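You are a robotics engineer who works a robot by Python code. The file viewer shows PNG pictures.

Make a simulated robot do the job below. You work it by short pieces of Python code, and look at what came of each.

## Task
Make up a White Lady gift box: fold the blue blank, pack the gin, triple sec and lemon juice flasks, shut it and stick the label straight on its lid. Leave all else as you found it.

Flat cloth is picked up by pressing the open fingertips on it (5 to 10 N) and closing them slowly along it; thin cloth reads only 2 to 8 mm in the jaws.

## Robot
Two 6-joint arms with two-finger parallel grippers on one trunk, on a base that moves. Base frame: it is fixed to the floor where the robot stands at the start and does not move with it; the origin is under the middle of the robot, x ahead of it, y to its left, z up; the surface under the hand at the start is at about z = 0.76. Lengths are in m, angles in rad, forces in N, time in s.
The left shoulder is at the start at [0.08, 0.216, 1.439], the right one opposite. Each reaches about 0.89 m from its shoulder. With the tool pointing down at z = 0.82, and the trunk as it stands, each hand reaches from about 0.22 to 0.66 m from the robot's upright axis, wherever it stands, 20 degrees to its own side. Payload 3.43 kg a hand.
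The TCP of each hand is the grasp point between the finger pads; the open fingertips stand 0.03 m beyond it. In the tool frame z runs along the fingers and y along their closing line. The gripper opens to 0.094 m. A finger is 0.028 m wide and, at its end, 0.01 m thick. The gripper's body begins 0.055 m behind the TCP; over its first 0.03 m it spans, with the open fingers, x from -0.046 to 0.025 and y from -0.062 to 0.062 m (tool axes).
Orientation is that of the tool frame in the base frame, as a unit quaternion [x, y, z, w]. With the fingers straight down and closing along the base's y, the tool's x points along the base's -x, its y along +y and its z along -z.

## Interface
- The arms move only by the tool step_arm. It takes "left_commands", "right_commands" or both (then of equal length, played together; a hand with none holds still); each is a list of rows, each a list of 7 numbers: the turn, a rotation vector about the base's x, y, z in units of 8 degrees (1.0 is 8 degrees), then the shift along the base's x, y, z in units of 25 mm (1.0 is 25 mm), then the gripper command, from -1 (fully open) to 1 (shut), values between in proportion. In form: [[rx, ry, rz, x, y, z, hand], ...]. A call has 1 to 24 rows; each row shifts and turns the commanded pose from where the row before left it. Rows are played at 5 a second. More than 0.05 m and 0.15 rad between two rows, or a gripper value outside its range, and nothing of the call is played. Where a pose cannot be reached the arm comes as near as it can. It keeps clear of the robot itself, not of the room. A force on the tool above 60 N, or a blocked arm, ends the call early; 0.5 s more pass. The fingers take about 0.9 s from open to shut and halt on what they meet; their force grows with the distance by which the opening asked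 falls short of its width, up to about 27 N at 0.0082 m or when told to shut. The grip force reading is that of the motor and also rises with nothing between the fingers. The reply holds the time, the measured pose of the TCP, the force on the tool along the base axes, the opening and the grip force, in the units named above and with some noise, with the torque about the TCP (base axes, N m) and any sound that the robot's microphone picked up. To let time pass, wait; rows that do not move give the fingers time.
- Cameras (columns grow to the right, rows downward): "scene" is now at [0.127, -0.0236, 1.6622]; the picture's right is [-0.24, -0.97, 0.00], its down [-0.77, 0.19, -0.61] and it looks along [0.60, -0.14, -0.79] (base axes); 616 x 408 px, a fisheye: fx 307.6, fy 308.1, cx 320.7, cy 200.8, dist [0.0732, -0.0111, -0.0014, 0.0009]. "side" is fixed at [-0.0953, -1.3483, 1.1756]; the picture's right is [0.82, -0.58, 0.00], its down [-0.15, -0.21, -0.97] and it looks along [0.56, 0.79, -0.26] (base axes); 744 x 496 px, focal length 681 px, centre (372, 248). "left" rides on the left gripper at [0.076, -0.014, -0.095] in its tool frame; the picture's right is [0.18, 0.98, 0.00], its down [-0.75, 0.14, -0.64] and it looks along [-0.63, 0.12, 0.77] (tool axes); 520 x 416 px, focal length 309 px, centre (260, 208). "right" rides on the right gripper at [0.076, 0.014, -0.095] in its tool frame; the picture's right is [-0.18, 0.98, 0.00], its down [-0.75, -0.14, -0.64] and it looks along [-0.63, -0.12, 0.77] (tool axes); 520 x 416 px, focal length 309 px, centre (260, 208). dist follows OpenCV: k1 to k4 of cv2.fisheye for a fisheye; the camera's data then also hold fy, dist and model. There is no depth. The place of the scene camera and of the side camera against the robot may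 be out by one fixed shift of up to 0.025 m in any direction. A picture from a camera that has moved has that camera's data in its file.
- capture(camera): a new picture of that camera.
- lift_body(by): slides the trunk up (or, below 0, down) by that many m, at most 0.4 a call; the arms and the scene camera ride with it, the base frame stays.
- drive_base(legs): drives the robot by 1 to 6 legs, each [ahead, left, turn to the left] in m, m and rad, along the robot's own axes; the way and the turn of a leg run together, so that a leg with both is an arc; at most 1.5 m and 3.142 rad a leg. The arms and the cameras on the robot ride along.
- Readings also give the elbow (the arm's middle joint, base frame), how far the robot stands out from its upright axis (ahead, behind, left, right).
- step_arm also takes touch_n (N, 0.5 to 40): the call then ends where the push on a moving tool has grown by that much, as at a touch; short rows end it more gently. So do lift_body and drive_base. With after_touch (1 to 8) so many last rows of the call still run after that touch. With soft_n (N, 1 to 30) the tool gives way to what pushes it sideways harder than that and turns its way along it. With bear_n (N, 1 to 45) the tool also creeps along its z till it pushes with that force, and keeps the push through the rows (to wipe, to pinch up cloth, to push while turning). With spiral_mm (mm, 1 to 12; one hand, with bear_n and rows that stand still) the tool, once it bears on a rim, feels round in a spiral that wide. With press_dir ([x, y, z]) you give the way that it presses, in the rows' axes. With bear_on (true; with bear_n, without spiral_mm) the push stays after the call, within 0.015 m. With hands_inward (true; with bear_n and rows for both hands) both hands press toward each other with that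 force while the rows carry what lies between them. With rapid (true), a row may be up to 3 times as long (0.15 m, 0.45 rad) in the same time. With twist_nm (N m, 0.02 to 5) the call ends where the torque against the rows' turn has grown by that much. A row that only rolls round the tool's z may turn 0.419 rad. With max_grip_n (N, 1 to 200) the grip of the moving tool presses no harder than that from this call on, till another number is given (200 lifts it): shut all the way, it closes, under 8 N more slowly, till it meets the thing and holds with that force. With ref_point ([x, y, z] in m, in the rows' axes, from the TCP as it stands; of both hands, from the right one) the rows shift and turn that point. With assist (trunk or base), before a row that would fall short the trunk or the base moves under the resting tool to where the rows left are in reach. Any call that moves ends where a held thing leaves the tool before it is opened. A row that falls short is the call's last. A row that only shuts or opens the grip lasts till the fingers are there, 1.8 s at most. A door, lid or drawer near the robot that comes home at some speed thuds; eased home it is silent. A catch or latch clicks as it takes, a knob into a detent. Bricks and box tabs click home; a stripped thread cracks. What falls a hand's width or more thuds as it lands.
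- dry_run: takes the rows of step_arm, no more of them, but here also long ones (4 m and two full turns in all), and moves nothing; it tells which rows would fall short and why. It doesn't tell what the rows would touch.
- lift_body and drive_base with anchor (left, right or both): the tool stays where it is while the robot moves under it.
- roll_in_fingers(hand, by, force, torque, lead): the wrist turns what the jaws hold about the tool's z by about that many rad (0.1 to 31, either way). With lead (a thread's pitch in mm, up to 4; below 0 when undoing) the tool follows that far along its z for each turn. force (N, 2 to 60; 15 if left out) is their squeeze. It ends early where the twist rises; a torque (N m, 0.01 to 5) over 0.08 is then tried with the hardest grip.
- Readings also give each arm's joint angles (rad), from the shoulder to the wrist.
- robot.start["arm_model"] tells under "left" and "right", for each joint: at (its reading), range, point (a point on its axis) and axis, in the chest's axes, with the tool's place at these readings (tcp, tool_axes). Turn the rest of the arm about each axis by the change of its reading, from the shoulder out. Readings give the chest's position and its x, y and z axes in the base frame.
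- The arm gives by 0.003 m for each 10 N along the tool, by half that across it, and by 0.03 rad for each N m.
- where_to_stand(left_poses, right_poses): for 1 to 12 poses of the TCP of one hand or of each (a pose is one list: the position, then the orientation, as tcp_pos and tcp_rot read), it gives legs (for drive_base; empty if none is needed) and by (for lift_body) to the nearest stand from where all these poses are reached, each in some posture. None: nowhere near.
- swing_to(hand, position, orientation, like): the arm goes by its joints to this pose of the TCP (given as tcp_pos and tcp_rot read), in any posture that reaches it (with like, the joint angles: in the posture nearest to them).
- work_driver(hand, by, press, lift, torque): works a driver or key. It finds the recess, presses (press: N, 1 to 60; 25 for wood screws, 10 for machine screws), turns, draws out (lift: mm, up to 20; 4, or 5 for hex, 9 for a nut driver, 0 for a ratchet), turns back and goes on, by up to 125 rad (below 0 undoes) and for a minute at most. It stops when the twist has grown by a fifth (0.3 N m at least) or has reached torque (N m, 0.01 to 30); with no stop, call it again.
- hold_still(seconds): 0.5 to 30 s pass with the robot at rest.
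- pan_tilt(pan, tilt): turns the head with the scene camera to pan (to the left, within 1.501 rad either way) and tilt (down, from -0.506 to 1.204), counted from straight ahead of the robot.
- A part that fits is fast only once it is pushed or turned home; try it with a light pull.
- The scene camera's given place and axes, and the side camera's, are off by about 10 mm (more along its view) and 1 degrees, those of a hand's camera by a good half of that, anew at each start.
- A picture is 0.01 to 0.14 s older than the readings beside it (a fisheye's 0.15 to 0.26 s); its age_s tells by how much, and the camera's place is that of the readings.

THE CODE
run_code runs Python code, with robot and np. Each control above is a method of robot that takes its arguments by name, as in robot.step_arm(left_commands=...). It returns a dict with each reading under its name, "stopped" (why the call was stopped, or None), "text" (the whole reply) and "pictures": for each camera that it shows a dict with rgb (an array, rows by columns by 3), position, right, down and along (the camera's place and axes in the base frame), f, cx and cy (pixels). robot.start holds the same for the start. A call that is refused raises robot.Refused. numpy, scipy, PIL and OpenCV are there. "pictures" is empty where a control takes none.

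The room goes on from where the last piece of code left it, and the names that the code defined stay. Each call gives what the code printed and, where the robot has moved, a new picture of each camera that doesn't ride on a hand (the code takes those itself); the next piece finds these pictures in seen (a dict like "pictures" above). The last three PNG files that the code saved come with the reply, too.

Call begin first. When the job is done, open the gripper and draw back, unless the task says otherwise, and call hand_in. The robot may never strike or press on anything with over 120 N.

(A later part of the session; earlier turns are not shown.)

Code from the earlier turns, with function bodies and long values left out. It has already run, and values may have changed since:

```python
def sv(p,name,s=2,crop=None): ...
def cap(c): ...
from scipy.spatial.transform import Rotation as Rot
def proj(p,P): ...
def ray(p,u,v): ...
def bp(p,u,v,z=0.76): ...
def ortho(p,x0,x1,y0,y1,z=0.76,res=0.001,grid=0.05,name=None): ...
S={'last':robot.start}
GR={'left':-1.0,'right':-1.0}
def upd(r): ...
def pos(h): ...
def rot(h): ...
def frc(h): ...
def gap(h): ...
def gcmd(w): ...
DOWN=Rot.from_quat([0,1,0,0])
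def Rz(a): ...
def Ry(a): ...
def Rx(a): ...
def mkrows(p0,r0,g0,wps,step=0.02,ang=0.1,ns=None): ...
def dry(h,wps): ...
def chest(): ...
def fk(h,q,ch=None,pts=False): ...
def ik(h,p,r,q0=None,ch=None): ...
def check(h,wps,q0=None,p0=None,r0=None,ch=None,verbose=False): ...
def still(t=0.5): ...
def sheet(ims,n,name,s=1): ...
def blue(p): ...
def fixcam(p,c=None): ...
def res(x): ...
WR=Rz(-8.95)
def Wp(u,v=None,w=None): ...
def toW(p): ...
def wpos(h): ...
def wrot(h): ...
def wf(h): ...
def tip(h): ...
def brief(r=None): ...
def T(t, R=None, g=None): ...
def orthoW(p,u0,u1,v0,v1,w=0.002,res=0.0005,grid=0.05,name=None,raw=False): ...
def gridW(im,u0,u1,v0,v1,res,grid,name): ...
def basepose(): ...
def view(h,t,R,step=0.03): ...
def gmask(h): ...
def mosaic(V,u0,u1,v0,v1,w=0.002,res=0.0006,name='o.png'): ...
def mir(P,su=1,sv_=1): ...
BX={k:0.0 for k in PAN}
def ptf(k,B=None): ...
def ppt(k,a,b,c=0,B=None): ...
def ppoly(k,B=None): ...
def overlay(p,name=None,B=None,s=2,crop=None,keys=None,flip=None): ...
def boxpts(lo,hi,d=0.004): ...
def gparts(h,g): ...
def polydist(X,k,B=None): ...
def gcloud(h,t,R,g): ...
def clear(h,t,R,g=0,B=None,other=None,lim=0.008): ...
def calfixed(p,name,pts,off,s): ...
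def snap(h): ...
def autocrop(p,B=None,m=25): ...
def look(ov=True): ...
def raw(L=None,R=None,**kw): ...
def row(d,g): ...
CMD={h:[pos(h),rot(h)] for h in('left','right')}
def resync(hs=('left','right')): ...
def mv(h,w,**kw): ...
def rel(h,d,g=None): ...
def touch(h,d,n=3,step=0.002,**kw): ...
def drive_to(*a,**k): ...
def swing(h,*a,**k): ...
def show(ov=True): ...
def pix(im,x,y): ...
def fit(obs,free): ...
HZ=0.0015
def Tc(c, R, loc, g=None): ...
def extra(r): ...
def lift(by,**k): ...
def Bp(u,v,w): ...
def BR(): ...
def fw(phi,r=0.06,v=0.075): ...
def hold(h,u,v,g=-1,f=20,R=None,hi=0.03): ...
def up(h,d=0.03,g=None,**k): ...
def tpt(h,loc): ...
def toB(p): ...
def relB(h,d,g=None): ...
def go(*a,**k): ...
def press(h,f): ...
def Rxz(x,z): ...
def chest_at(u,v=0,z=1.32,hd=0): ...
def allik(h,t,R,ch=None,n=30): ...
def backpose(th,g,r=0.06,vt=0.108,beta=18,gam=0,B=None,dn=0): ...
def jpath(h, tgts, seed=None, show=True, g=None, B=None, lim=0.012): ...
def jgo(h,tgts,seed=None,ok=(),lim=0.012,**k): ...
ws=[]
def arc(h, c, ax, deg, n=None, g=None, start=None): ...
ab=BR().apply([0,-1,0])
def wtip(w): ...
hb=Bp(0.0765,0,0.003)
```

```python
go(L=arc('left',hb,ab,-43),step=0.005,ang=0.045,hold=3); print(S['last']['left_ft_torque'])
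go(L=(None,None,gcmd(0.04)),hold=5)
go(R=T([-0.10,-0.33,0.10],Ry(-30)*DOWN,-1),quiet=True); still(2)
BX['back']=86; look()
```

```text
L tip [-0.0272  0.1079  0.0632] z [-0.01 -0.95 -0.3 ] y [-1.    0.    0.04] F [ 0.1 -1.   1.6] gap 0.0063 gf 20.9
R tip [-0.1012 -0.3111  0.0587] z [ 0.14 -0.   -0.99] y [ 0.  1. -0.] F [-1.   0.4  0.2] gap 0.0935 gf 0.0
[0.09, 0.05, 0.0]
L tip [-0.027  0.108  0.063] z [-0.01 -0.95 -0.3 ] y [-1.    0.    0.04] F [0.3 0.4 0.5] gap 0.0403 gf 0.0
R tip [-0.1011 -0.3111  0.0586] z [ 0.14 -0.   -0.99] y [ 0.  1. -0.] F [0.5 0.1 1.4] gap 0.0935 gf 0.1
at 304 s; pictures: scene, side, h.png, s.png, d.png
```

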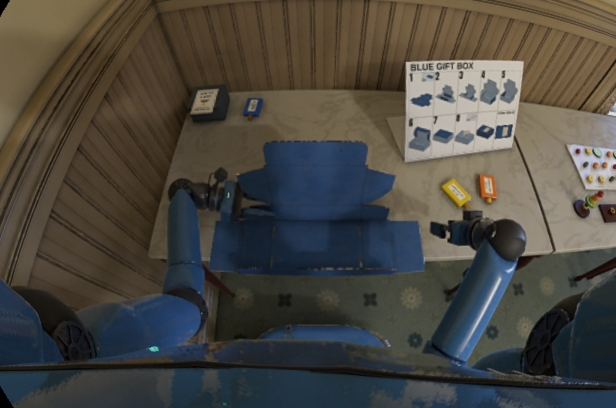

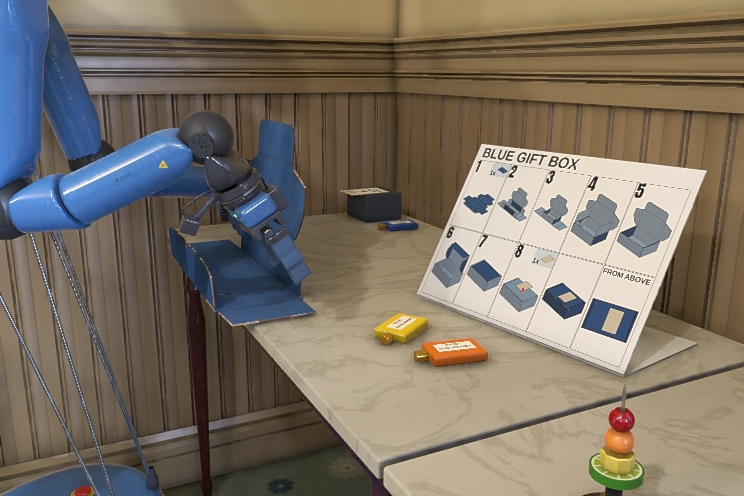

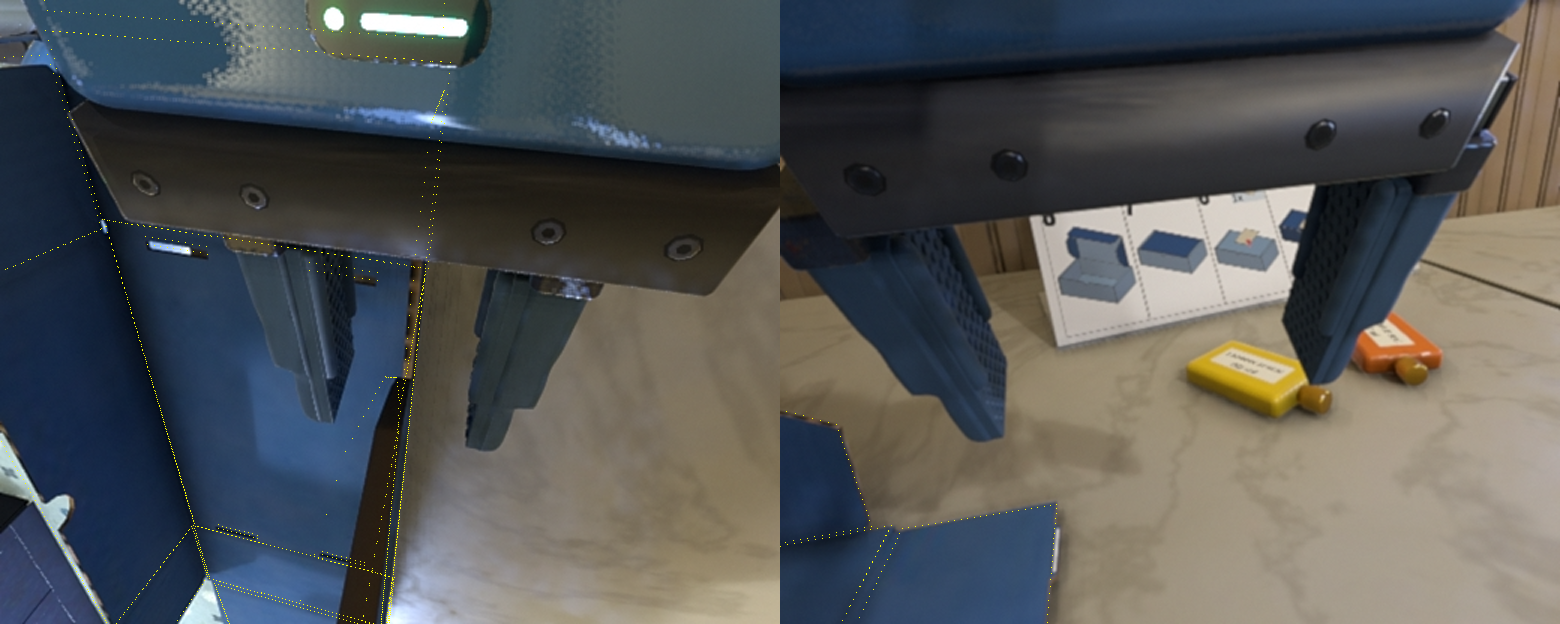

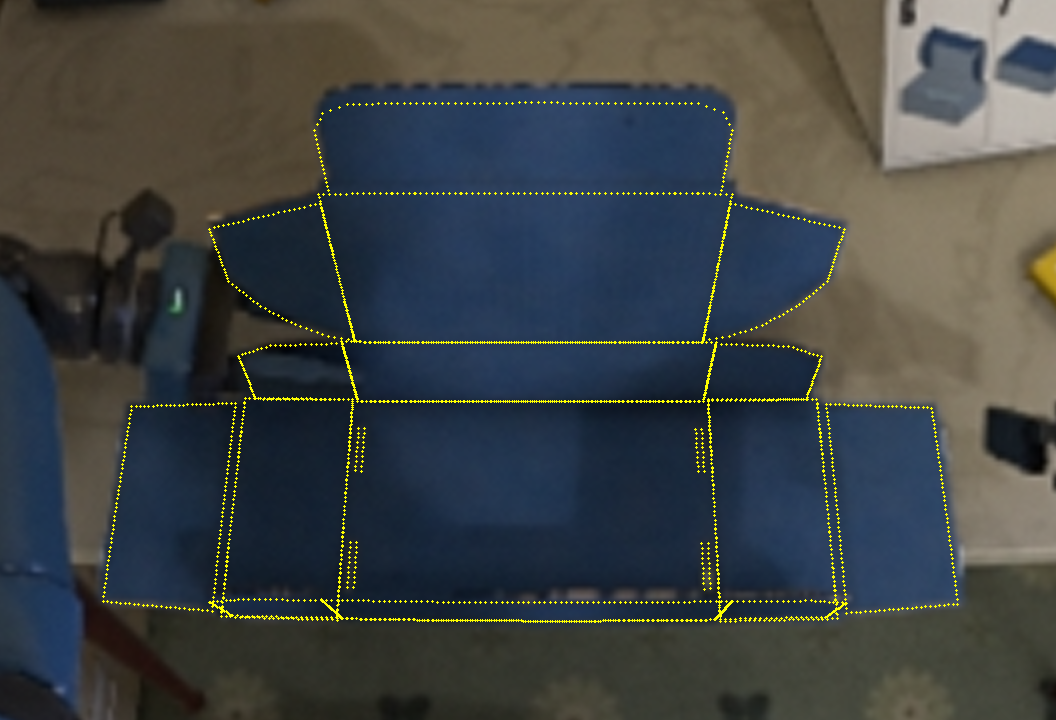

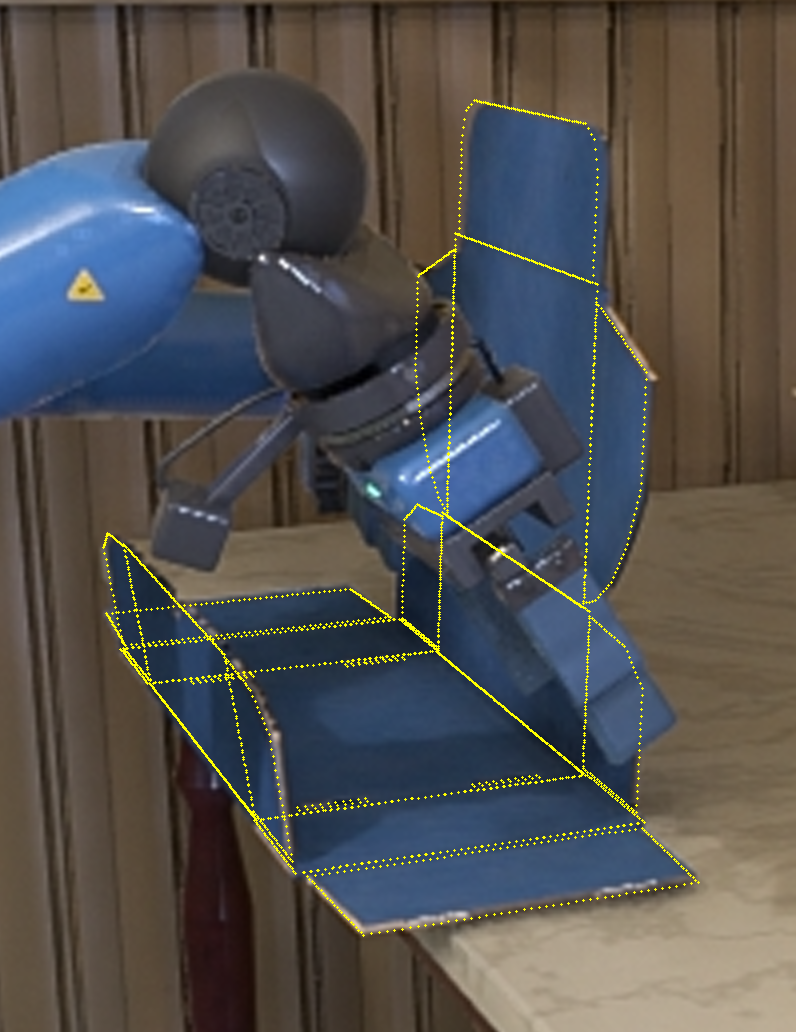

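```python
BX['back']=85; BX['front']=84
def pushpose(k,ang,a,b,R,g=0,fing=None,B=None,gapn=0.0,side=-1):
    # fingertip placed so that its nearest corner touches panel k's outer face (side -1) at the flat point (a,b)
    B=dict(B or BX); B[k]=ang; Rm,t=ptf(k,B); n=Rm[:,2]*-side; P=Rm@np.array([a,b,0])+t-n*(0.0015+gapn)
    ys={None:[-g/2-.01,g/2+.01],1:[g/2,g/2+.01],-1:[-g/2,-g/2-.01]}[fing]
    Cn=R.apply([[x,y,0] for x in(-.014,.014) for y in ys]); d=Cn@n
    c=Cn.mean(0); return P-c-n*(d.max()-c@n),R
def sideR(s,tilt=17,yaw=0):
    # tool points inboard from side s, camera up
    return BR()*Rz(yaw)*Rxz([0,0,1],[0,-s*np.cos(np.radians(tilt)),-np.sin(np.radians(tilt))])
go(R=[T([-0.11,-0.25,0.05],Ry(-8)*DOWN,-1),T([-0.115,-0.2,0.03],DOWN,-1),T(Bp(-0.005,-0.035,0.03),DOWN,-1)],quiet=True)
hold('right',-0.005,-0.035,f=18)
RL=sideR(1)
for a in (0,20,45,70,90,110,124):
    t,R=pushpose('ebL',a,0.112,0.172,RL); print(a,t,clear('left',t,R,0,dict(BX,ebL=a),other=True,lim=0.012))
```

```text
hold right [-0.1132 -0.0345  0.0021] [-1.6 -2.9 14.2]
0 [-0.0162  0.1745  0.0358] ['f+-ebL 1', 'f--ebL 11']
20 [-0.0345  0.1758  0.0374] ['f+-ebL 1', 'f--ebL 11']
45 [-0.0578  0.1674  0.0394] ['f+-ebL 2', 'f--ebL 9']
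70 [-0.0756  0.1477  0.041 ] ['f+-ebL 1', 'f--ebL 5']
90 [-0.0819  0.1264  0.0415] ['f+-ebL 2', 'f--ebL 2']
110 [-0.0815  0.1104  0.0415] ['f+-ebL 5', 'f--ebL 1']
124 [-0.0782  0.0991  0.0412] ['f+-ebL 7', 'f--ebL 1']
at 311 s; pictures: scene, side
```

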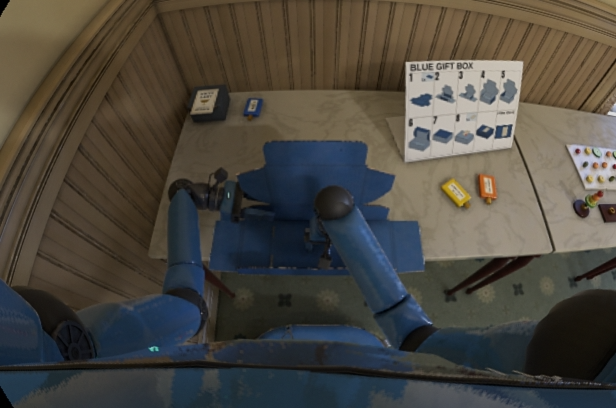

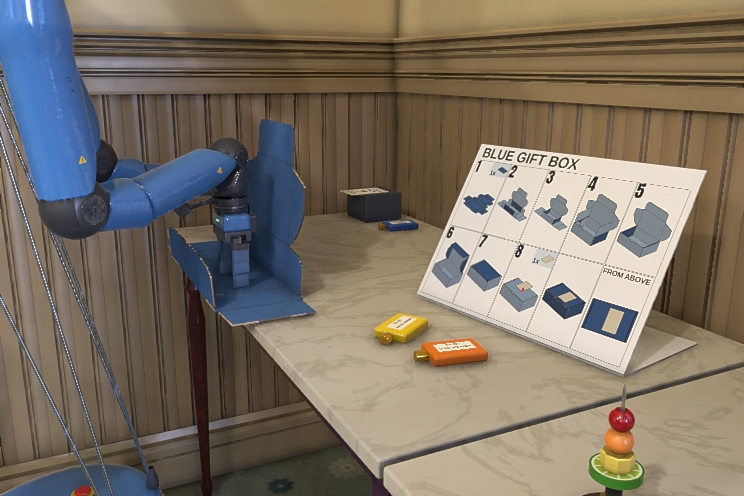

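```python
def arcpush(h,k,angs,a,b,R,g=0,gc=1,**kw):
    return mv(h,[T(*pushpose(k,x,a,b,R,g),gc) for x in angs],step=0.006,**kw)
go(L=T(Bp(0.080,0.197,0.06),RL,None),step=0.012,quiet=True)
go(L=[T(Bp(0.105,0.197,0.04),RL,1),T(Bp(0.10,0.175,0.036),RL,1)],step=0.006,hold=2)
arcpush('left','ebL',[0,15,30,45,60,75,90,102,114,124],0.112,0.174,RL,hold=3)
BX['ebL']=124; look()
```

```text
L tip [-0.0083  0.1765  0.0339] z [ 0.   -0.96 -0.29] y [-1. -0. -0.] F [-0.6  0.5  0.3] gap 0.0002 gf 19.5
R tip [-0.1131 -0.0345  0.0021] z [ 0.  0. -1.] y [-0.  1.  0.] F [-2.1 -2.7 15.1] gap 0.0936 gf 0.5
L tip [-0.0806  0.098   0.0411] z [ 0.   -0.96 -0.29] y [-1. -0.  0.] F [-0.2  1.6 -0.1] gap 0.0002 gf 19.4
R tip [-0.1131 -0.0345  0.0021] z [ 0.  0. -1.] y [-0.  1.  0.] F [-2.3 -1.9 14.2] gap 0.0936 gf 0.5
at 323 s; pictures: scene, side, h.png, s.png, d.png
```

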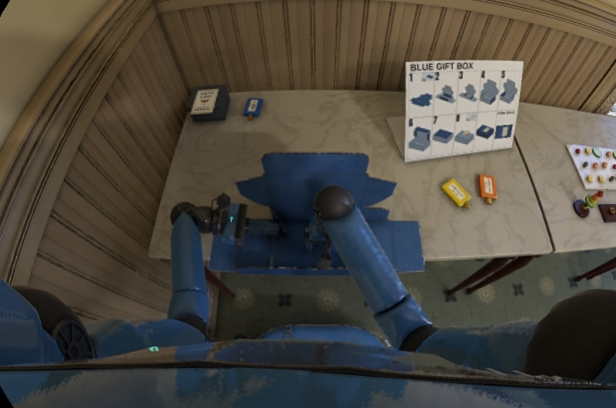

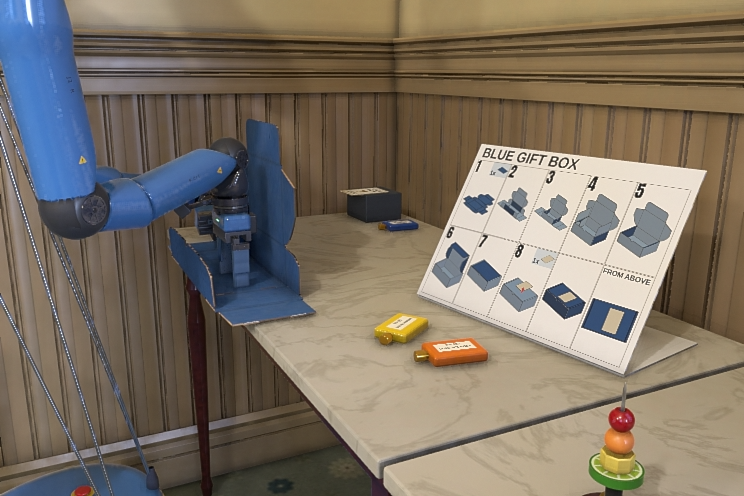

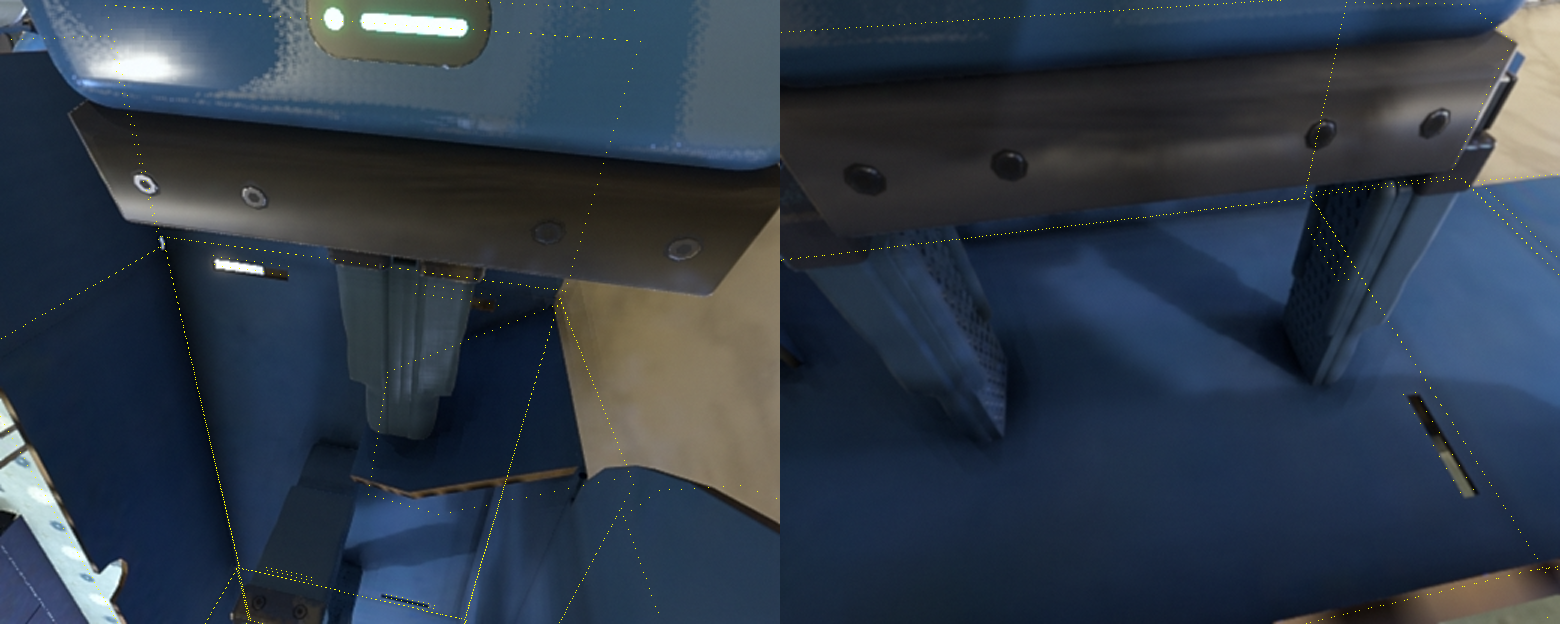

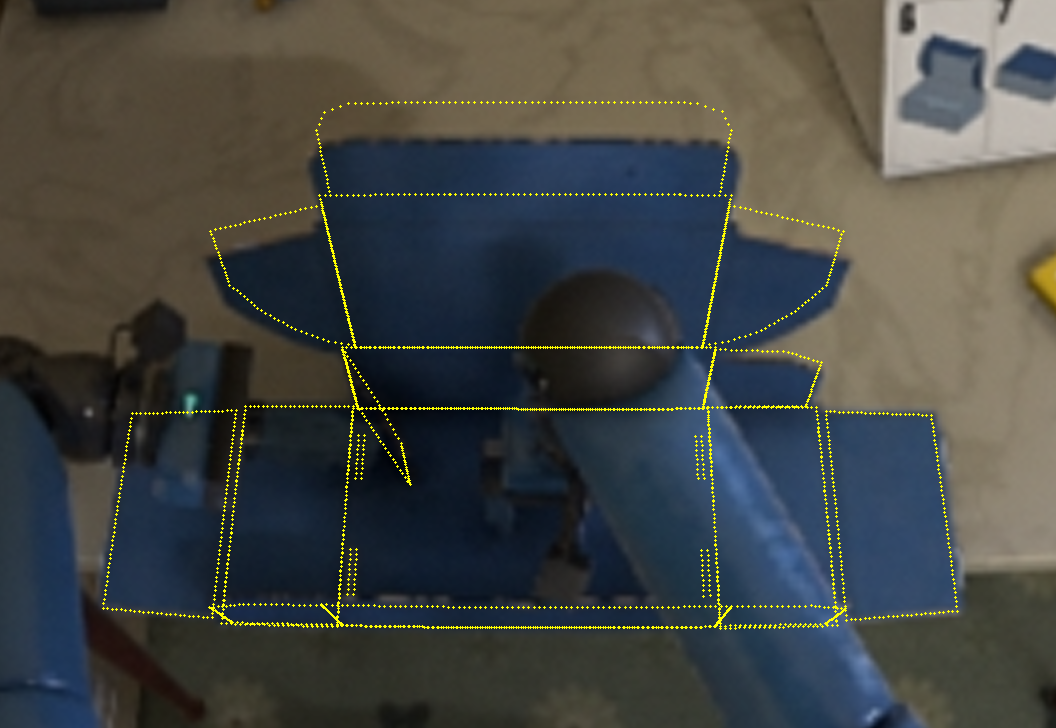

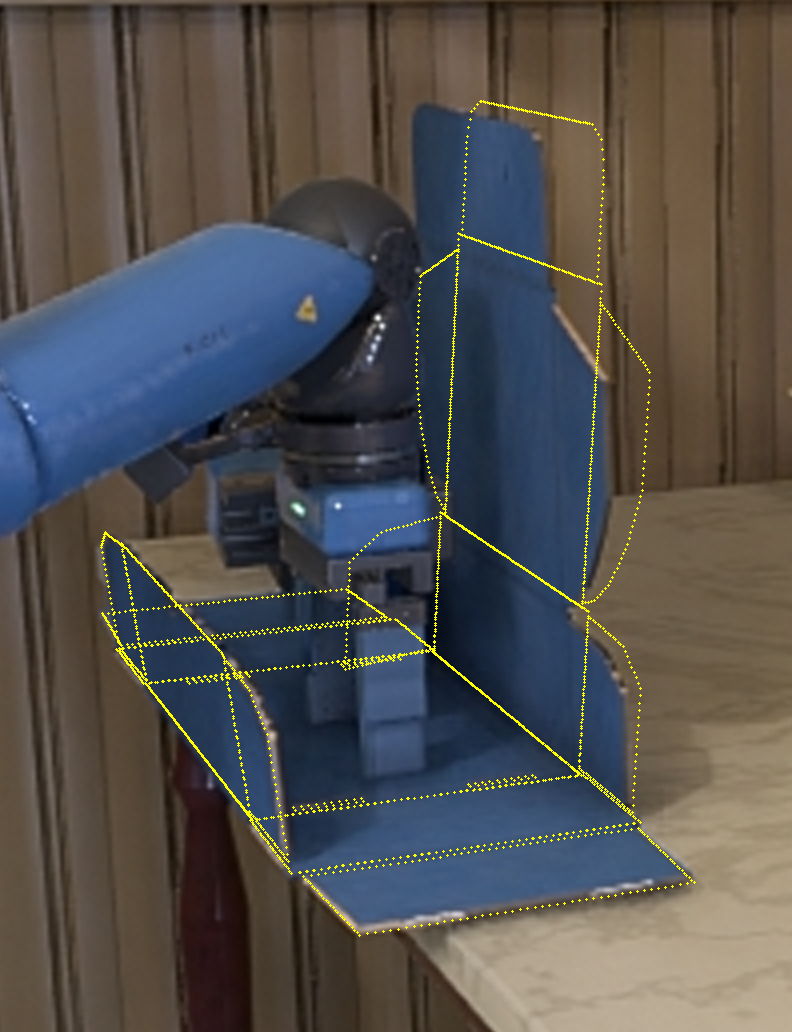

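```python
arcpush('left','ebL',[110,95,80,70],0.112,0.174,RL,quiet=True)
go(L=T(Bp(0.0,0.20,0.045),RL,1),quiet=True); BX['ebL']=82; still(1); p1=snap('left'); 
go(L=[T(Bp(-0.10,0.20,0.04),RL,1),T(Bp(-0.10,0.176,0.036),RL,1)],step=0.01,quiet=True)
arcpush('left','efL',[0,15,30,45,60,75,90,102,114,126],-0.112,0.174,RL,hold=3)
arcpush('left','efL',[110,95,80,70],-0.112,0.174,RL,quiet=True)
go(L=T(Bp(0.0,0.19,0.085),RL,-1),quiet=True); BX['efL']=82; still(1); look()
```

```text
CHECK left row 1 / 3 p [0.4632 0.0723 0.8123] q [ 0.53  0.08  0.    1.32  1.15 -2.01  1.23] err 0.0018
Traceback (most recent call last):
  File "code53", line 3, in <module>
    go(L=T(Bp(0.0,0.20,0.045),RL,1),quiet=True); BX['ebL']=82; still(1); p1=snap('left');
    ~~^^^^^^^^^^^^^^^^^^^^^^^^^^^^^^^^^^^^^^^^^
  File "code34", line 4, in go
    try: r=_go3(*a,**k)
           ~~~~^^^^^^^^
  File "code23", line 11, in go
    r=_go2(*a,**k)
  File "code20", line 9, in go
    if not check(h,w): raise RuntimeError('unreachable')
                       ^^^^^^^^^^^^^^^^^^^^^^^^^^^^^^^^^
RuntimeError: unreachable
at 325 s; pictures: scene, side
```

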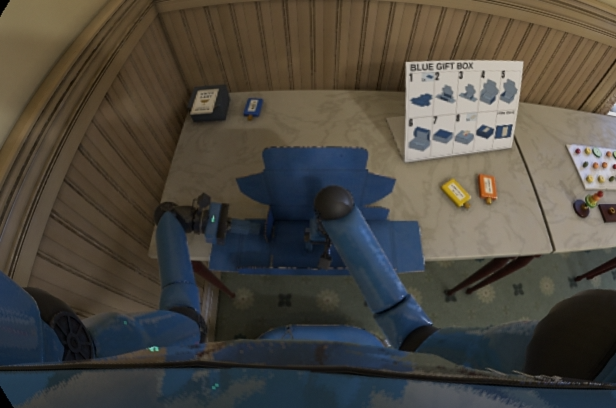

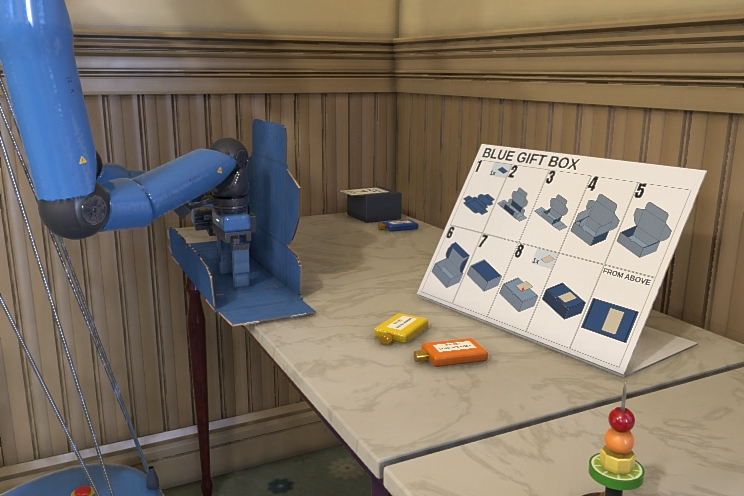

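```python
BX['ebL']=82
pe=[(0,35,35),(15,35,35),(30,30,35),(45,25,32),(60,20,30),(75,15,28),(90,12,26),(102,10,25),(114,10,25),(126,10,25)]
W_=[pushpose('efL',a,-0.112,0.174,sideR(1,tl,yw)) for a,yw,tl in pe]
for (a,_,_),(t,R) in zip(pe,W_):
    q,e=ik('left',*T(t,R)[:2]); print(a,t,q.round(2),round(e,4),clear('left',t,R,0,dict(BX,efL=a),other=True,lim=0.008))
R0=W_[0][1]
pre=[T(Bp(0.01,0.17,0.045),sideR(1,22,15),1),T(Bp(-0.02,0.205,0.045),sideR(1,30,30),1),T(Bp(-0.105,0.215,0.04),R0,1),T(W_[0][0]+[-0.012,0,0],R0,1)]
print(check('left',pre+[T(t,R,1) for t,R in W_],verbose=True))
for w in pre: print(clear('left',*wtip(w),0,lim=0.01))
```

```text
0 [-0.2039  0.1761  0.0352] [ 0.82 -0.55  0.    2.04  0.94 -1.7   1.39] 0.0 ['f--efL 1']
15 [-0.1888  0.1782  0.0368] [ 0.76 -0.52  0.    2.03  0.95 -1.66  1.44] 0.0 ['f+-efL 8', 'f--efL 2']
30 [-0.1734  0.1759  0.0384] [ 0.68 -0.44  0.    1.99  0.95 -1.69  1.46] 0.0 ['f+-efL 6', 'f--efL 1']
45 [-0.1584  0.1689  0.04  ] [ 0.63 -0.37  0.    1.92  1.   -1.72  1.45] 0.0 ['f+-efL 5', 'f--efL 1']
60 [-0.146   0.1578  0.0413] [ 0.56 -0.31  0.    1.85  1.03 -1.74  1.44] 0.0 ['f+-efL 3', 'f--efL 1']
75 [-0.1373  0.1432  0.0422] [ 0.49 -0.25  0.    1.79  1.06 -1.76  1.43] 0.0 ['f+-efL 2', 'f--efL 2']
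90 [-0.1333  0.1303  0.0426] [ 0.45 -0.23  0.    1.75  1.1  -1.76  1.42] 0.0 ['f+-efL 2', 'f--efL 4']
102 [-0.1323  0.1194  0.0427] [ 0.41 -0.21  0.    1.72  1.11 -1.76  1.41] 0.0 ['f+-efL 2', 'f--efL 5']
114 [-0.1334  0.1086  0.0426] [ 0.37 -0.23  0.    1.74  1.12 -1.73  1.43] 0.0 ['f+-efL 1', 'f--efL 7']
126 [-0.1367  0.0978  0.0422] [ 0.34 -0.25  0.    1.75  1.12 -1.7   1.44] 0.0 ['f+-efL 1']
left qmin [ 0.34 -0.57  0.    1.45  0.91 -1.88  1.31] qmax [ 1.01 -0.01  0.    2.05  1.17 -1.66  1.47]
True
[]
[]
[]
[]
at 325 s; pictures: none, as the robot has not moved
```

```python
go(L=pre,step=0.012,quiet=True)
go(L=[T(t,R,1) for t,R in W_],step=0.006,hold=3)
go(L=[T(t,R,1) for t,R in W_[8:4:-1]],step=0.008,quiet=True)
go(L=T(Bp(-0.01,0.18,0.07),sideR(1,25,15),-1),quiet=True,hold=3); BX['efL']=82; still(1); look()
```

```text
>> left hand out of reach, approached as far as the arm can: row 8 (row 8: the arm would meet the robot's body; short by 0.007 m and 0.035 rad)
Traceback (most recent call last):
  File "code55", line 2, in <module>
    go(L=pre,step=0.012,quiet=True)
    ~~^^^^^^^^^^^^^^^^^^^^^^^^^^^^^
  File "code34", line 4, in go
    try: r=_go3(*a,**k)
           ~~~~^^^^^^^^
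  File "code23", line 12, in go
    if r['bad'] and 'touch_n' not in k and 'twist_nm' not in k and not k.get('bear_n'): raise RuntimeError('move ended early')
                                                                                        ^^^^^^^^^^^^^^^^^^^^^^^^^^^^^^^^^^^^^^
RuntimeError: move ended early
at 327 s; pictures: scene, side
```

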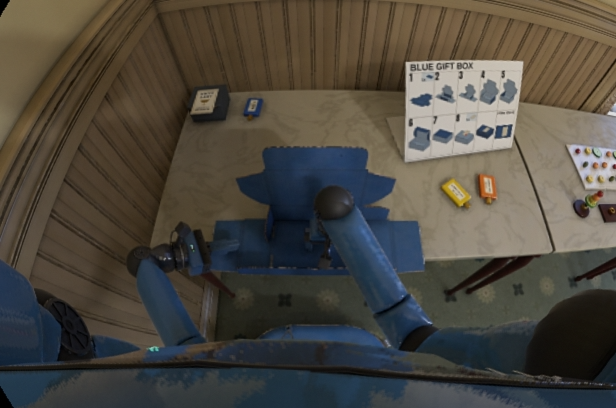

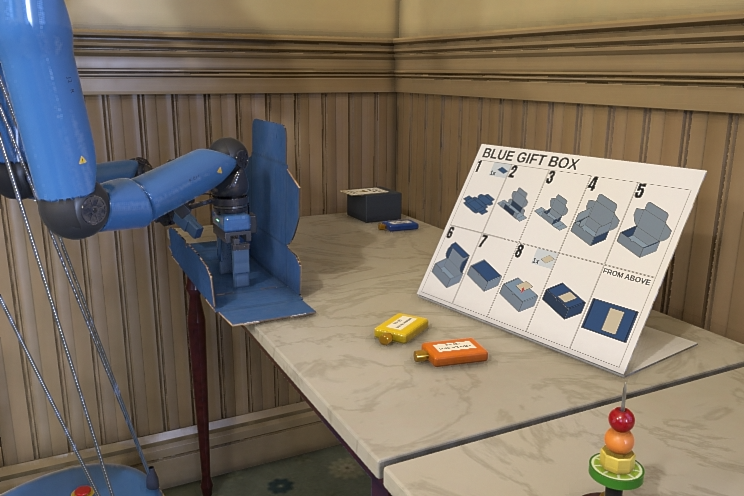

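```python
def dryw(h,wps):
    rows,_=mkrows(*CMD[h],GR[h],wps,step=0.2,ang=1.0)
    rows=rows if len(rows)<=24 else None
    if rows is None:
        k=int(np.ceil(len(wps)/22)); w2=wps[k-1::k]+([wps[-1]] if len(wps)%k else []); rows,_=mkrows(*CMD[h],GR[h],w2,step=0.3,ang=1.5)
    r=robot.dry_run(**{h+'_commands':[[float(x) for x in q] for q in rows]}); print('dry',h,r['text'][:400]); return r
brief()
go(R=T(Bp(-0.005,-0.035,0.02),DOWN,-1),step=0.006,quiet=True)
drive_to(-0.58,0,0,anchor='both'); brief()
dryw('left',pre[2:]+[T(t,R,1) for t,R in W_])
```

```text
L tip [-0.1228  0.202   0.043 ] z [ 0.41 -0.77 -0.48] y [-0.88 -0.47  0.  ] F [ 0.  -0.2 -0.9] gap 0.0002 gf 19.2
R tip [-0.1132 -0.0345  0.0021] z [ 0. -0. -1.] y [-0.  1. -0.] F [-2.1 -2.  14.7] gap 0.0936 gf 0.4
base [-0.585  0.001  0.413] None
L tip [-0.1222  0.2038  0.0429] z [ 0.41 -0.77 -0.48] y [-0.88 -0.47  0.  ] F [ 0.6 -0.  -0.9] gap 0.0002 gf 19.2
R tip [-0.1116 -0.0305  0.0148] z [-0.  0. -1.] y [-0.  1.  0.] F [-0.9 -0.3 -1.1] gap 0.0934 gf 0.0
dry left left hand would fall short: row 1, 2, 3, 4 (row 1: the arm would meet the robot's body; short by 0.022 m and 0.035 rad; another posture of the arm reaches the last pose; with assist the robot looks for a place from which the rows are in reach)
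at 330 s; pictures: scene, side
```

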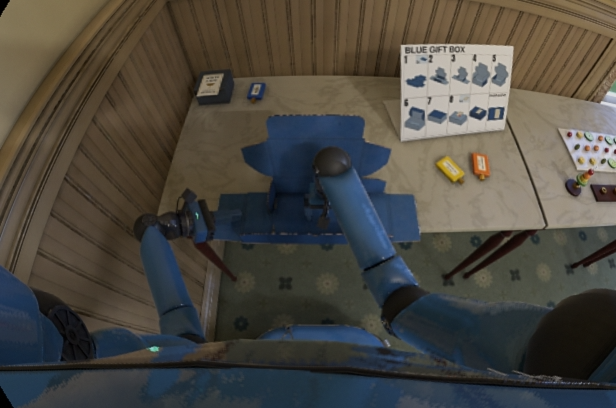

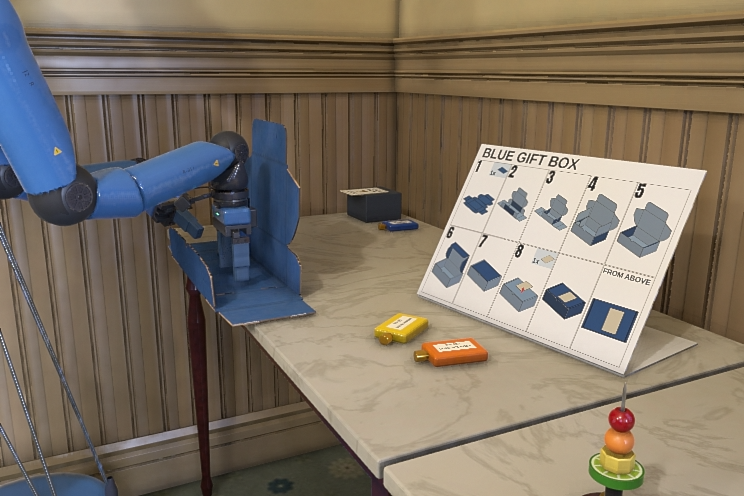

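```python
print(S['last']['left_joint angles'])
for u,z in((-0.585,1.32),(-0.585,1.40),(-0.62,1.36),(-0.65,1.36),(-0.62,1.40)):
    ch=chest_at(u,0,z); o=[]
    for t,R in (wtip(pre[2]),W_[0],W_[-1]): q,e=ik('left',*T(t,R)[:2],ch=ch); o.append(q[[0,1,3,5]].round(2))
    q,e=ik('right',*T(Bp(-0.005,-0.035,0),DOWN)[:2],ch=ch); print(u,z,o,q[[0,1,3,5]].round(2),round(e,3))
```

```text
[0.527, -0.065, 0.0, 1.63, 1.068, -1.607, 1.548]
-0.585 1.32 [array([ 0.72, -0.32,  1.91, -1.67]), array([ 0.55, -0.36,  1.93, -1.52]), array([ 0.27, -0.02,  1.53, -1.63])] [-0.44  0.22  1.54 -1.75] 0.0
-0.585 1.4 [array([ 0.72, -0.27,  1.62, -1.53]), array([ 0.55, -0.31,  1.63, -1.38]), array([ 0.27,  0.05,  1.19, -1.51])] [-0.44  0.23  1.26 -1.5 ] 0.0
-0.62 1.36 [array([ 0.63, -0.23,  1.71, -1.54]), array([ 0.48, -0.26,  1.72, -1.4 ]), array([ 0.25,  0.1 ,  1.26, -1.54])] [-0.4   0.31  1.27 -1.59] 0.0
-0.65 1.36 [array([ 0.57, -0.16,  1.65, -1.49]), array([ 0.43, -0.19,  1.66, -1.37]), array([ 0.23,  0.2 ,  1.14, -1.52])] [-0.38  0.4   1.14 -1.54] 0.0
-0.62 1.4 [array([ 0.63, -0.2 ,  1.56, -1.47]), array([ 0.48, -0.23,  1.57, -1.33]), array([ 0.25,  0.16,  1.05, -1.48])] [-0.4   0.33  1.11 -1.45] 0.0
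at 330 s; pictures: none, as the robot has not moved
```

```python
lift(0.04,anchor='both'); drive_to(-0.64,0,0,anchor='both'); brief()
pe=[(0,20,40),(15,20,40),(30,20,38),(45,18,35),(60,15,32),(75,12,28),(90,10,26),(102,10,25),(114,10,25),(126,10,25)]
W_=[pushpose('efL',a,-0.112,0.174,sideR(1,tl,yw)) for a,yw,tl in pe]; R0=W_[0][1]
pre=[T(Bp(-0.05,0.215,0.045),R0,1),T(Bp(-0.108,0.215,0.04),R0,1),T(W_[0][0]+[-0.012,0,0],R0,1)]
dryw('left',pre+[T(t,R,1) for t,R in W_])
for w in pre: print(clear('left',*wtip(w),0,lim=0.01))
```

```text
chest [-0.0492, -0.0616, 1.3575] None
base [-0.639 -0.002  0.241] None
L tip [-0.1227  0.2016  0.0423] z [ 0.41 -0.77 -0.48] y [-0.88 -0.47  0.  ] F [ 0.  -0.3 -0.4] gap 0.0002 gf 19.4
R tip [-0.1101 -0.0316  0.014 ] z [-0.  0. -1.] y [-0.  1.  0.] F [ 0.5 -0.2 -0.7] gap 0.0934 gf 0.1
dry left every row is in reach
[]
[]
[]
at 334 s; pictures: scene, side
```

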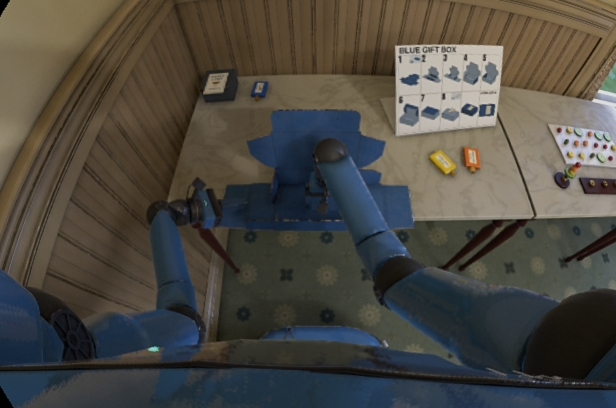

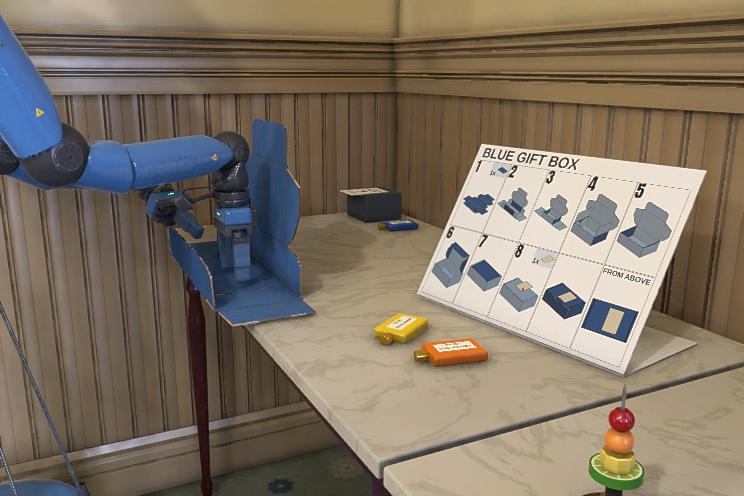

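```python
hold('right',-0.005,-0.035,f=18,hi=0.015)
go(L=pre,step=0.012,quiet=True)
go(L=[T(t,R,1) for t,R in W_],step=0.006,hold=3)
go(L=[T(t,R,1) for t,R in W_[8:4:-1]],step=0.008,quiet=True)
go(L=T(Bp(-0.01,0.18,0.07),sideR(1,25,10),-1),quiet=True,hold=3); BX['efL']=82; still(1); look()
```

```text
hold right [-0.1134 -0.0316  0.0018] [-2.2 -3.2 14.1]
L tip [-0.1343  0.1002  0.0416] z [ 0.16 -0.89 -0.42] y [-0.99 -0.17  0.  ] F [-0.4  1.  -0.1] gap 0.0002 gf 19.6
R tip [-0.1132 -0.0316  0.0018] z [ 0.  0. -1.] y [-0.  1.  0.] F [-2.7 -2.6 12.9] gap 0.0934 gf 0.0
at 350 s; pictures: scene, side, h.png, s.png, d.png
```

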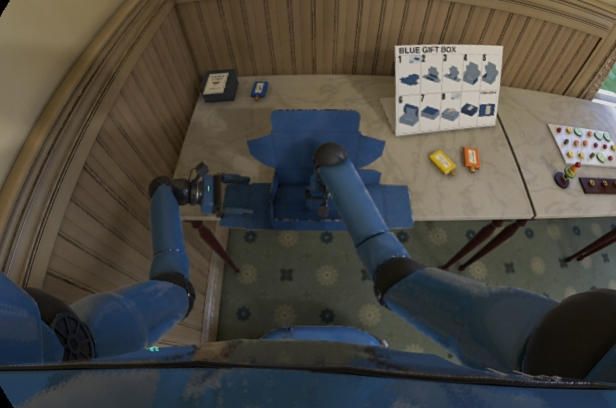

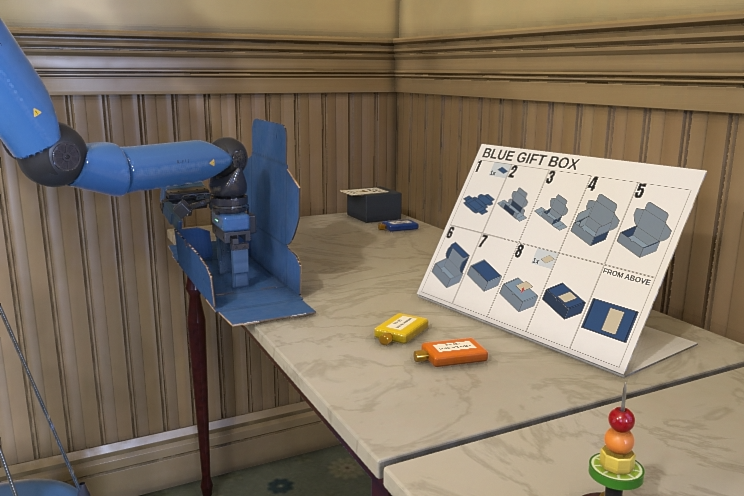

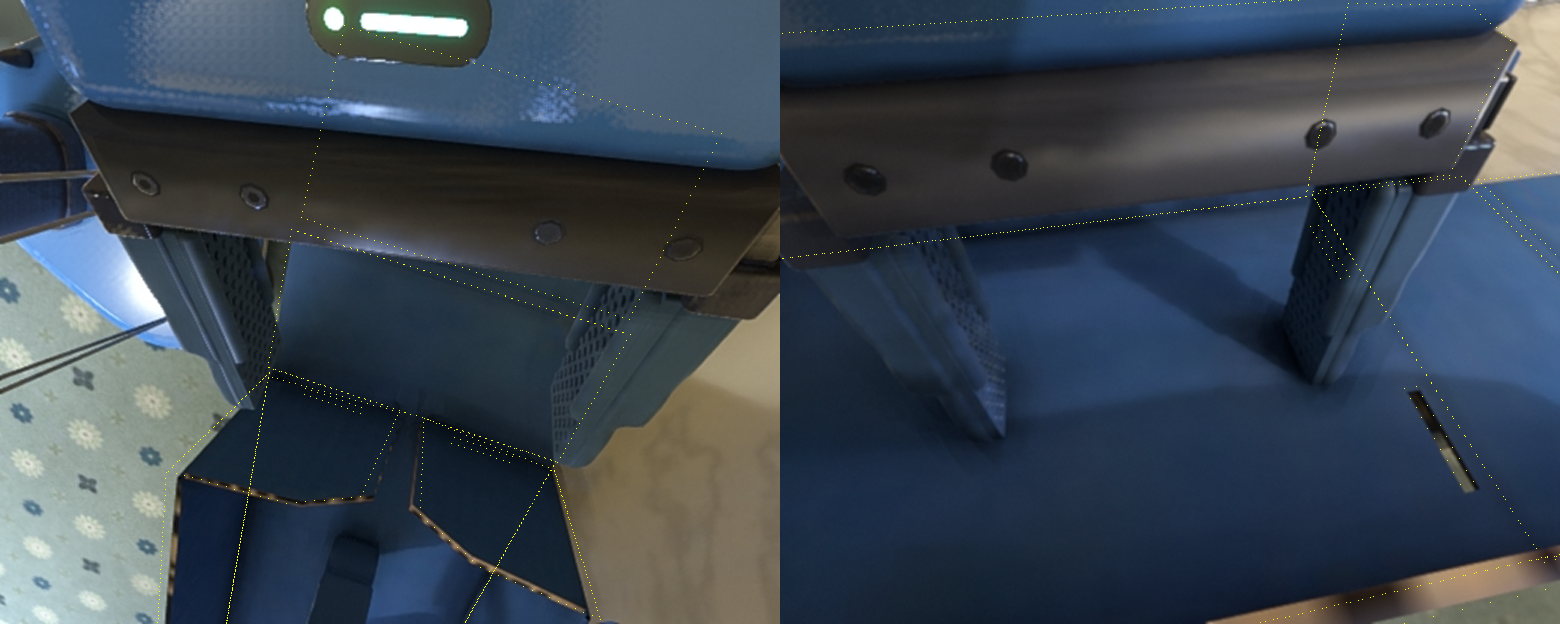

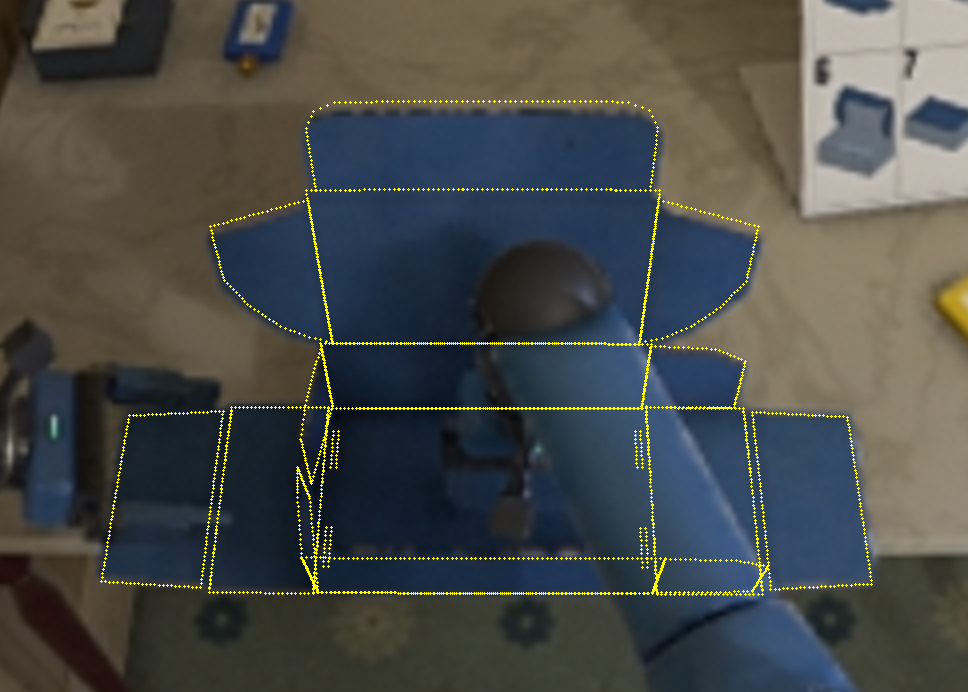

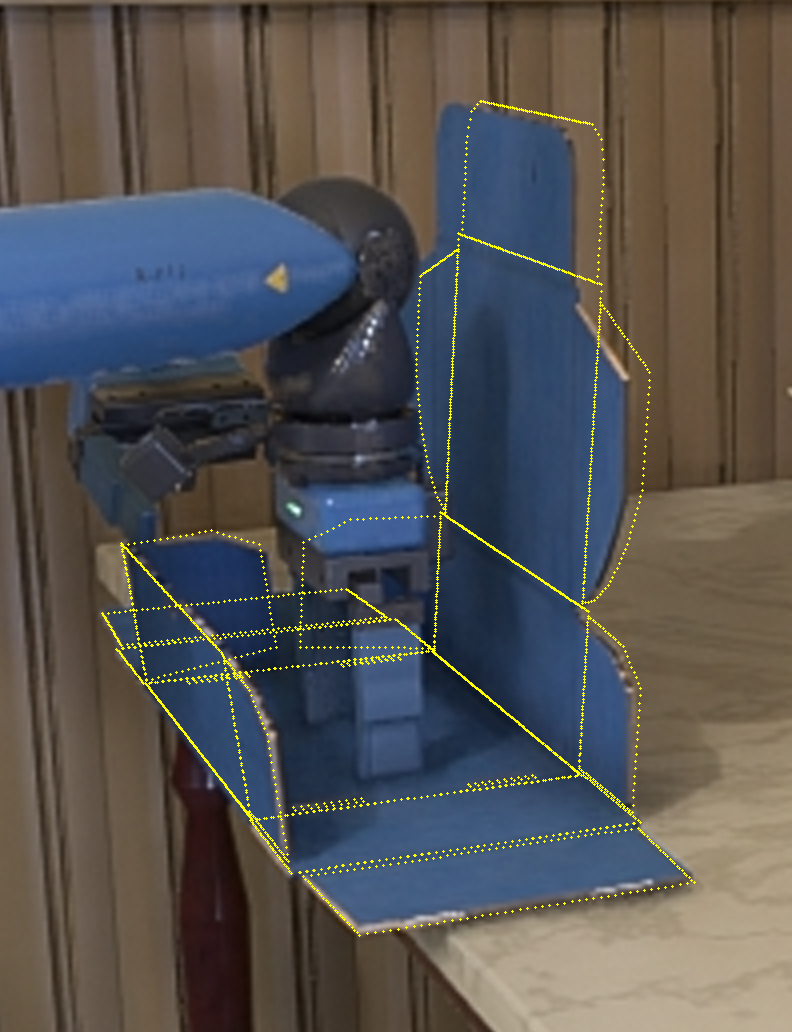

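```python
fit([('efL',-.136,.19,'h',375,497),('efL',-.149,.166,'h',301,504),('efL',-.152,.1185,'h',184,477),('ebL',.136,.19,'h',412,508),('ebL',.149,.166,'h',468,558),('ebL',.152,.1185,'h',585,611),('base',-.025,-.1145,'h',1414,392),('base',-.056,-.1145,'h',1470,491),('flR',.274,-.177,'d',628,379),('inR',-.0705,-.28,'d',358,930),('inR',.0705,-.28,'d',692,880)],['u','v','yaw','front','back','efL','ebL'])
go(R=[T(Bp(-0.005,-0.035,0.025),DOWN,-1),T(Bp(-0.005,-0.23,0.035),DOWN,1)],quiet=True,step=0.015)
RR=sideR(-1,25)
qr=np.array([0.4,0.2,0,1.2,-1.15,-1.8,-1.4])
print([q.round(2) for q in allik('right',Bp(0.0,-0.21,0.06),RR,None,8)])
```

```text
{'u': np.float64(-0.1097), 'v': np.float64(0.0025), 'yaw': np.float64(0.1432), 'front': np.float64(89.579), 'back': np.float64(87.359), 'efL': np.float64(85.7816), 'ebL': np.float64(82.337)} res mm [0.6 1.3 1.  1.1 0.4 1.5 0.4 0.5 1.1 0.9 0.6]
[array([ 0.44,  0.49,  0.  ,  0.76, -2.14,  1.8 , -2.06]), array([ 0.44,  0.49,  0.  ,  0.76,  1.01, -1.8 ,  1.08])]
at 354 s; pictures: scene, side
```

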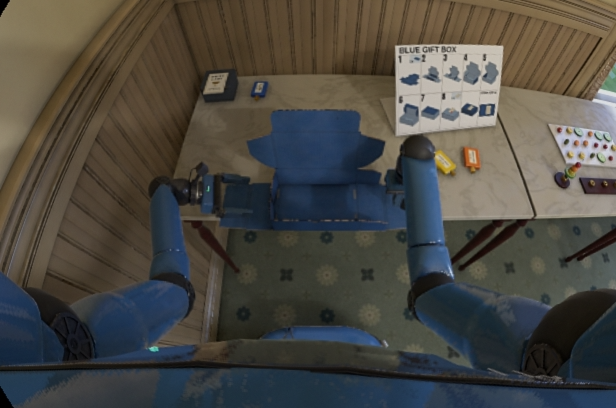

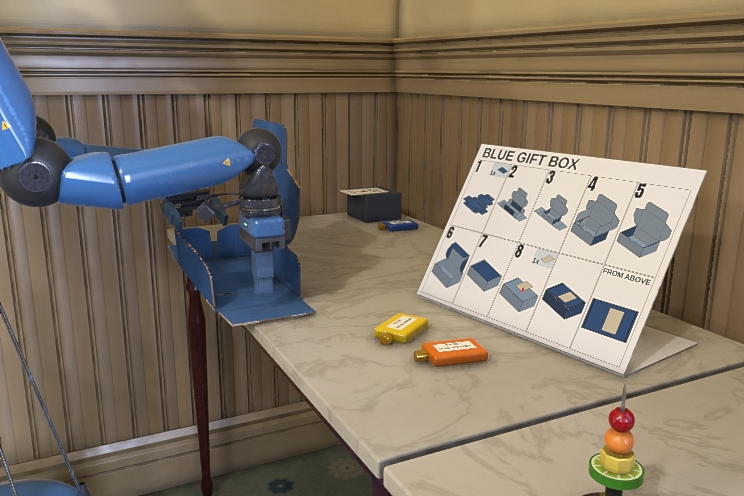

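```python
qr=np.array([0.44,0.3,0,1.2,1.0,-1.8,1.08])
W_=[pushpose('efR',a,-0.112,-0.174,sideR(-1,tl,-yw)) for a,yw,tl in pe]; R0=W_[0][1]
jgo('right',[(Bp(-0.02,-0.28,0.07),DOWN,1)],quiet=True)
jgo('right',[(Bp(-0.06,-0.23,0.06),R0,1)],seed=qr,quiet=True)
jgo('left',[(Bp(-0.02,0.22,0.10),Ry(-5)*DOWN,-1)],seed=[0,0.3,0,1.4,0,-1.7,0],quiet=True)
go(L=[T(Bp(-0.012,0.04,0.10),Ry(-5)*DOWN,-1),T(Bp(-0.005,0.035,0.04),DOWN,-1)],quiet=True)
hold('left',-0.005,0.035,f=18,hi=0.02)
pre=[T(Bp(-0.108,-0.215,0.04),R0,1),T(W_[0][0]+[-0.012,0,0],R0,1)]
dryw('right',pre+[T(t,R,1) for t,R in W_])
for (a,_,_),(t,R) in zip(pe,W_): print(a,clear('right',t,R,0,dict(BX,efR=a),other=True,lim=0.008))
look()
```

```text
jpath right 4 q [ 0.15  0.23  0.    1.63 -0.   -1.85 -0.15] {}
jpath right 15 q [ 0.52  0.05  0.    1.55  0.87 -1.72  1.49] {}
jpath left 13 q [ 0.01  0.18  0.    1.78  0.   -1.88 -0.01] {}
hold left [-0.1158  0.0361  0.0034] [-3.1  2.9 14.4]
dry right every row is in reach
0 ['f+-efR 2']
15 ['f+-efR 1']
30 ['f+-efR 1', 'f--efR 8']
45 ['f+-efR 2', 'f--efR 6']
60 ['f+-efR 2', 'f--efR 4']
75 ['f+-efR 1', 'f--efR 2']
90 ['f+-efR 3', 'f--efR 2']
102 ['f+-efR 5', 'f--efR 2']
114 ['f+-efR 7', 'f--efR 1']
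126 ['f--efR 2']
at 371 s; pictures: scene, side, h.png, s.png, d.png
```

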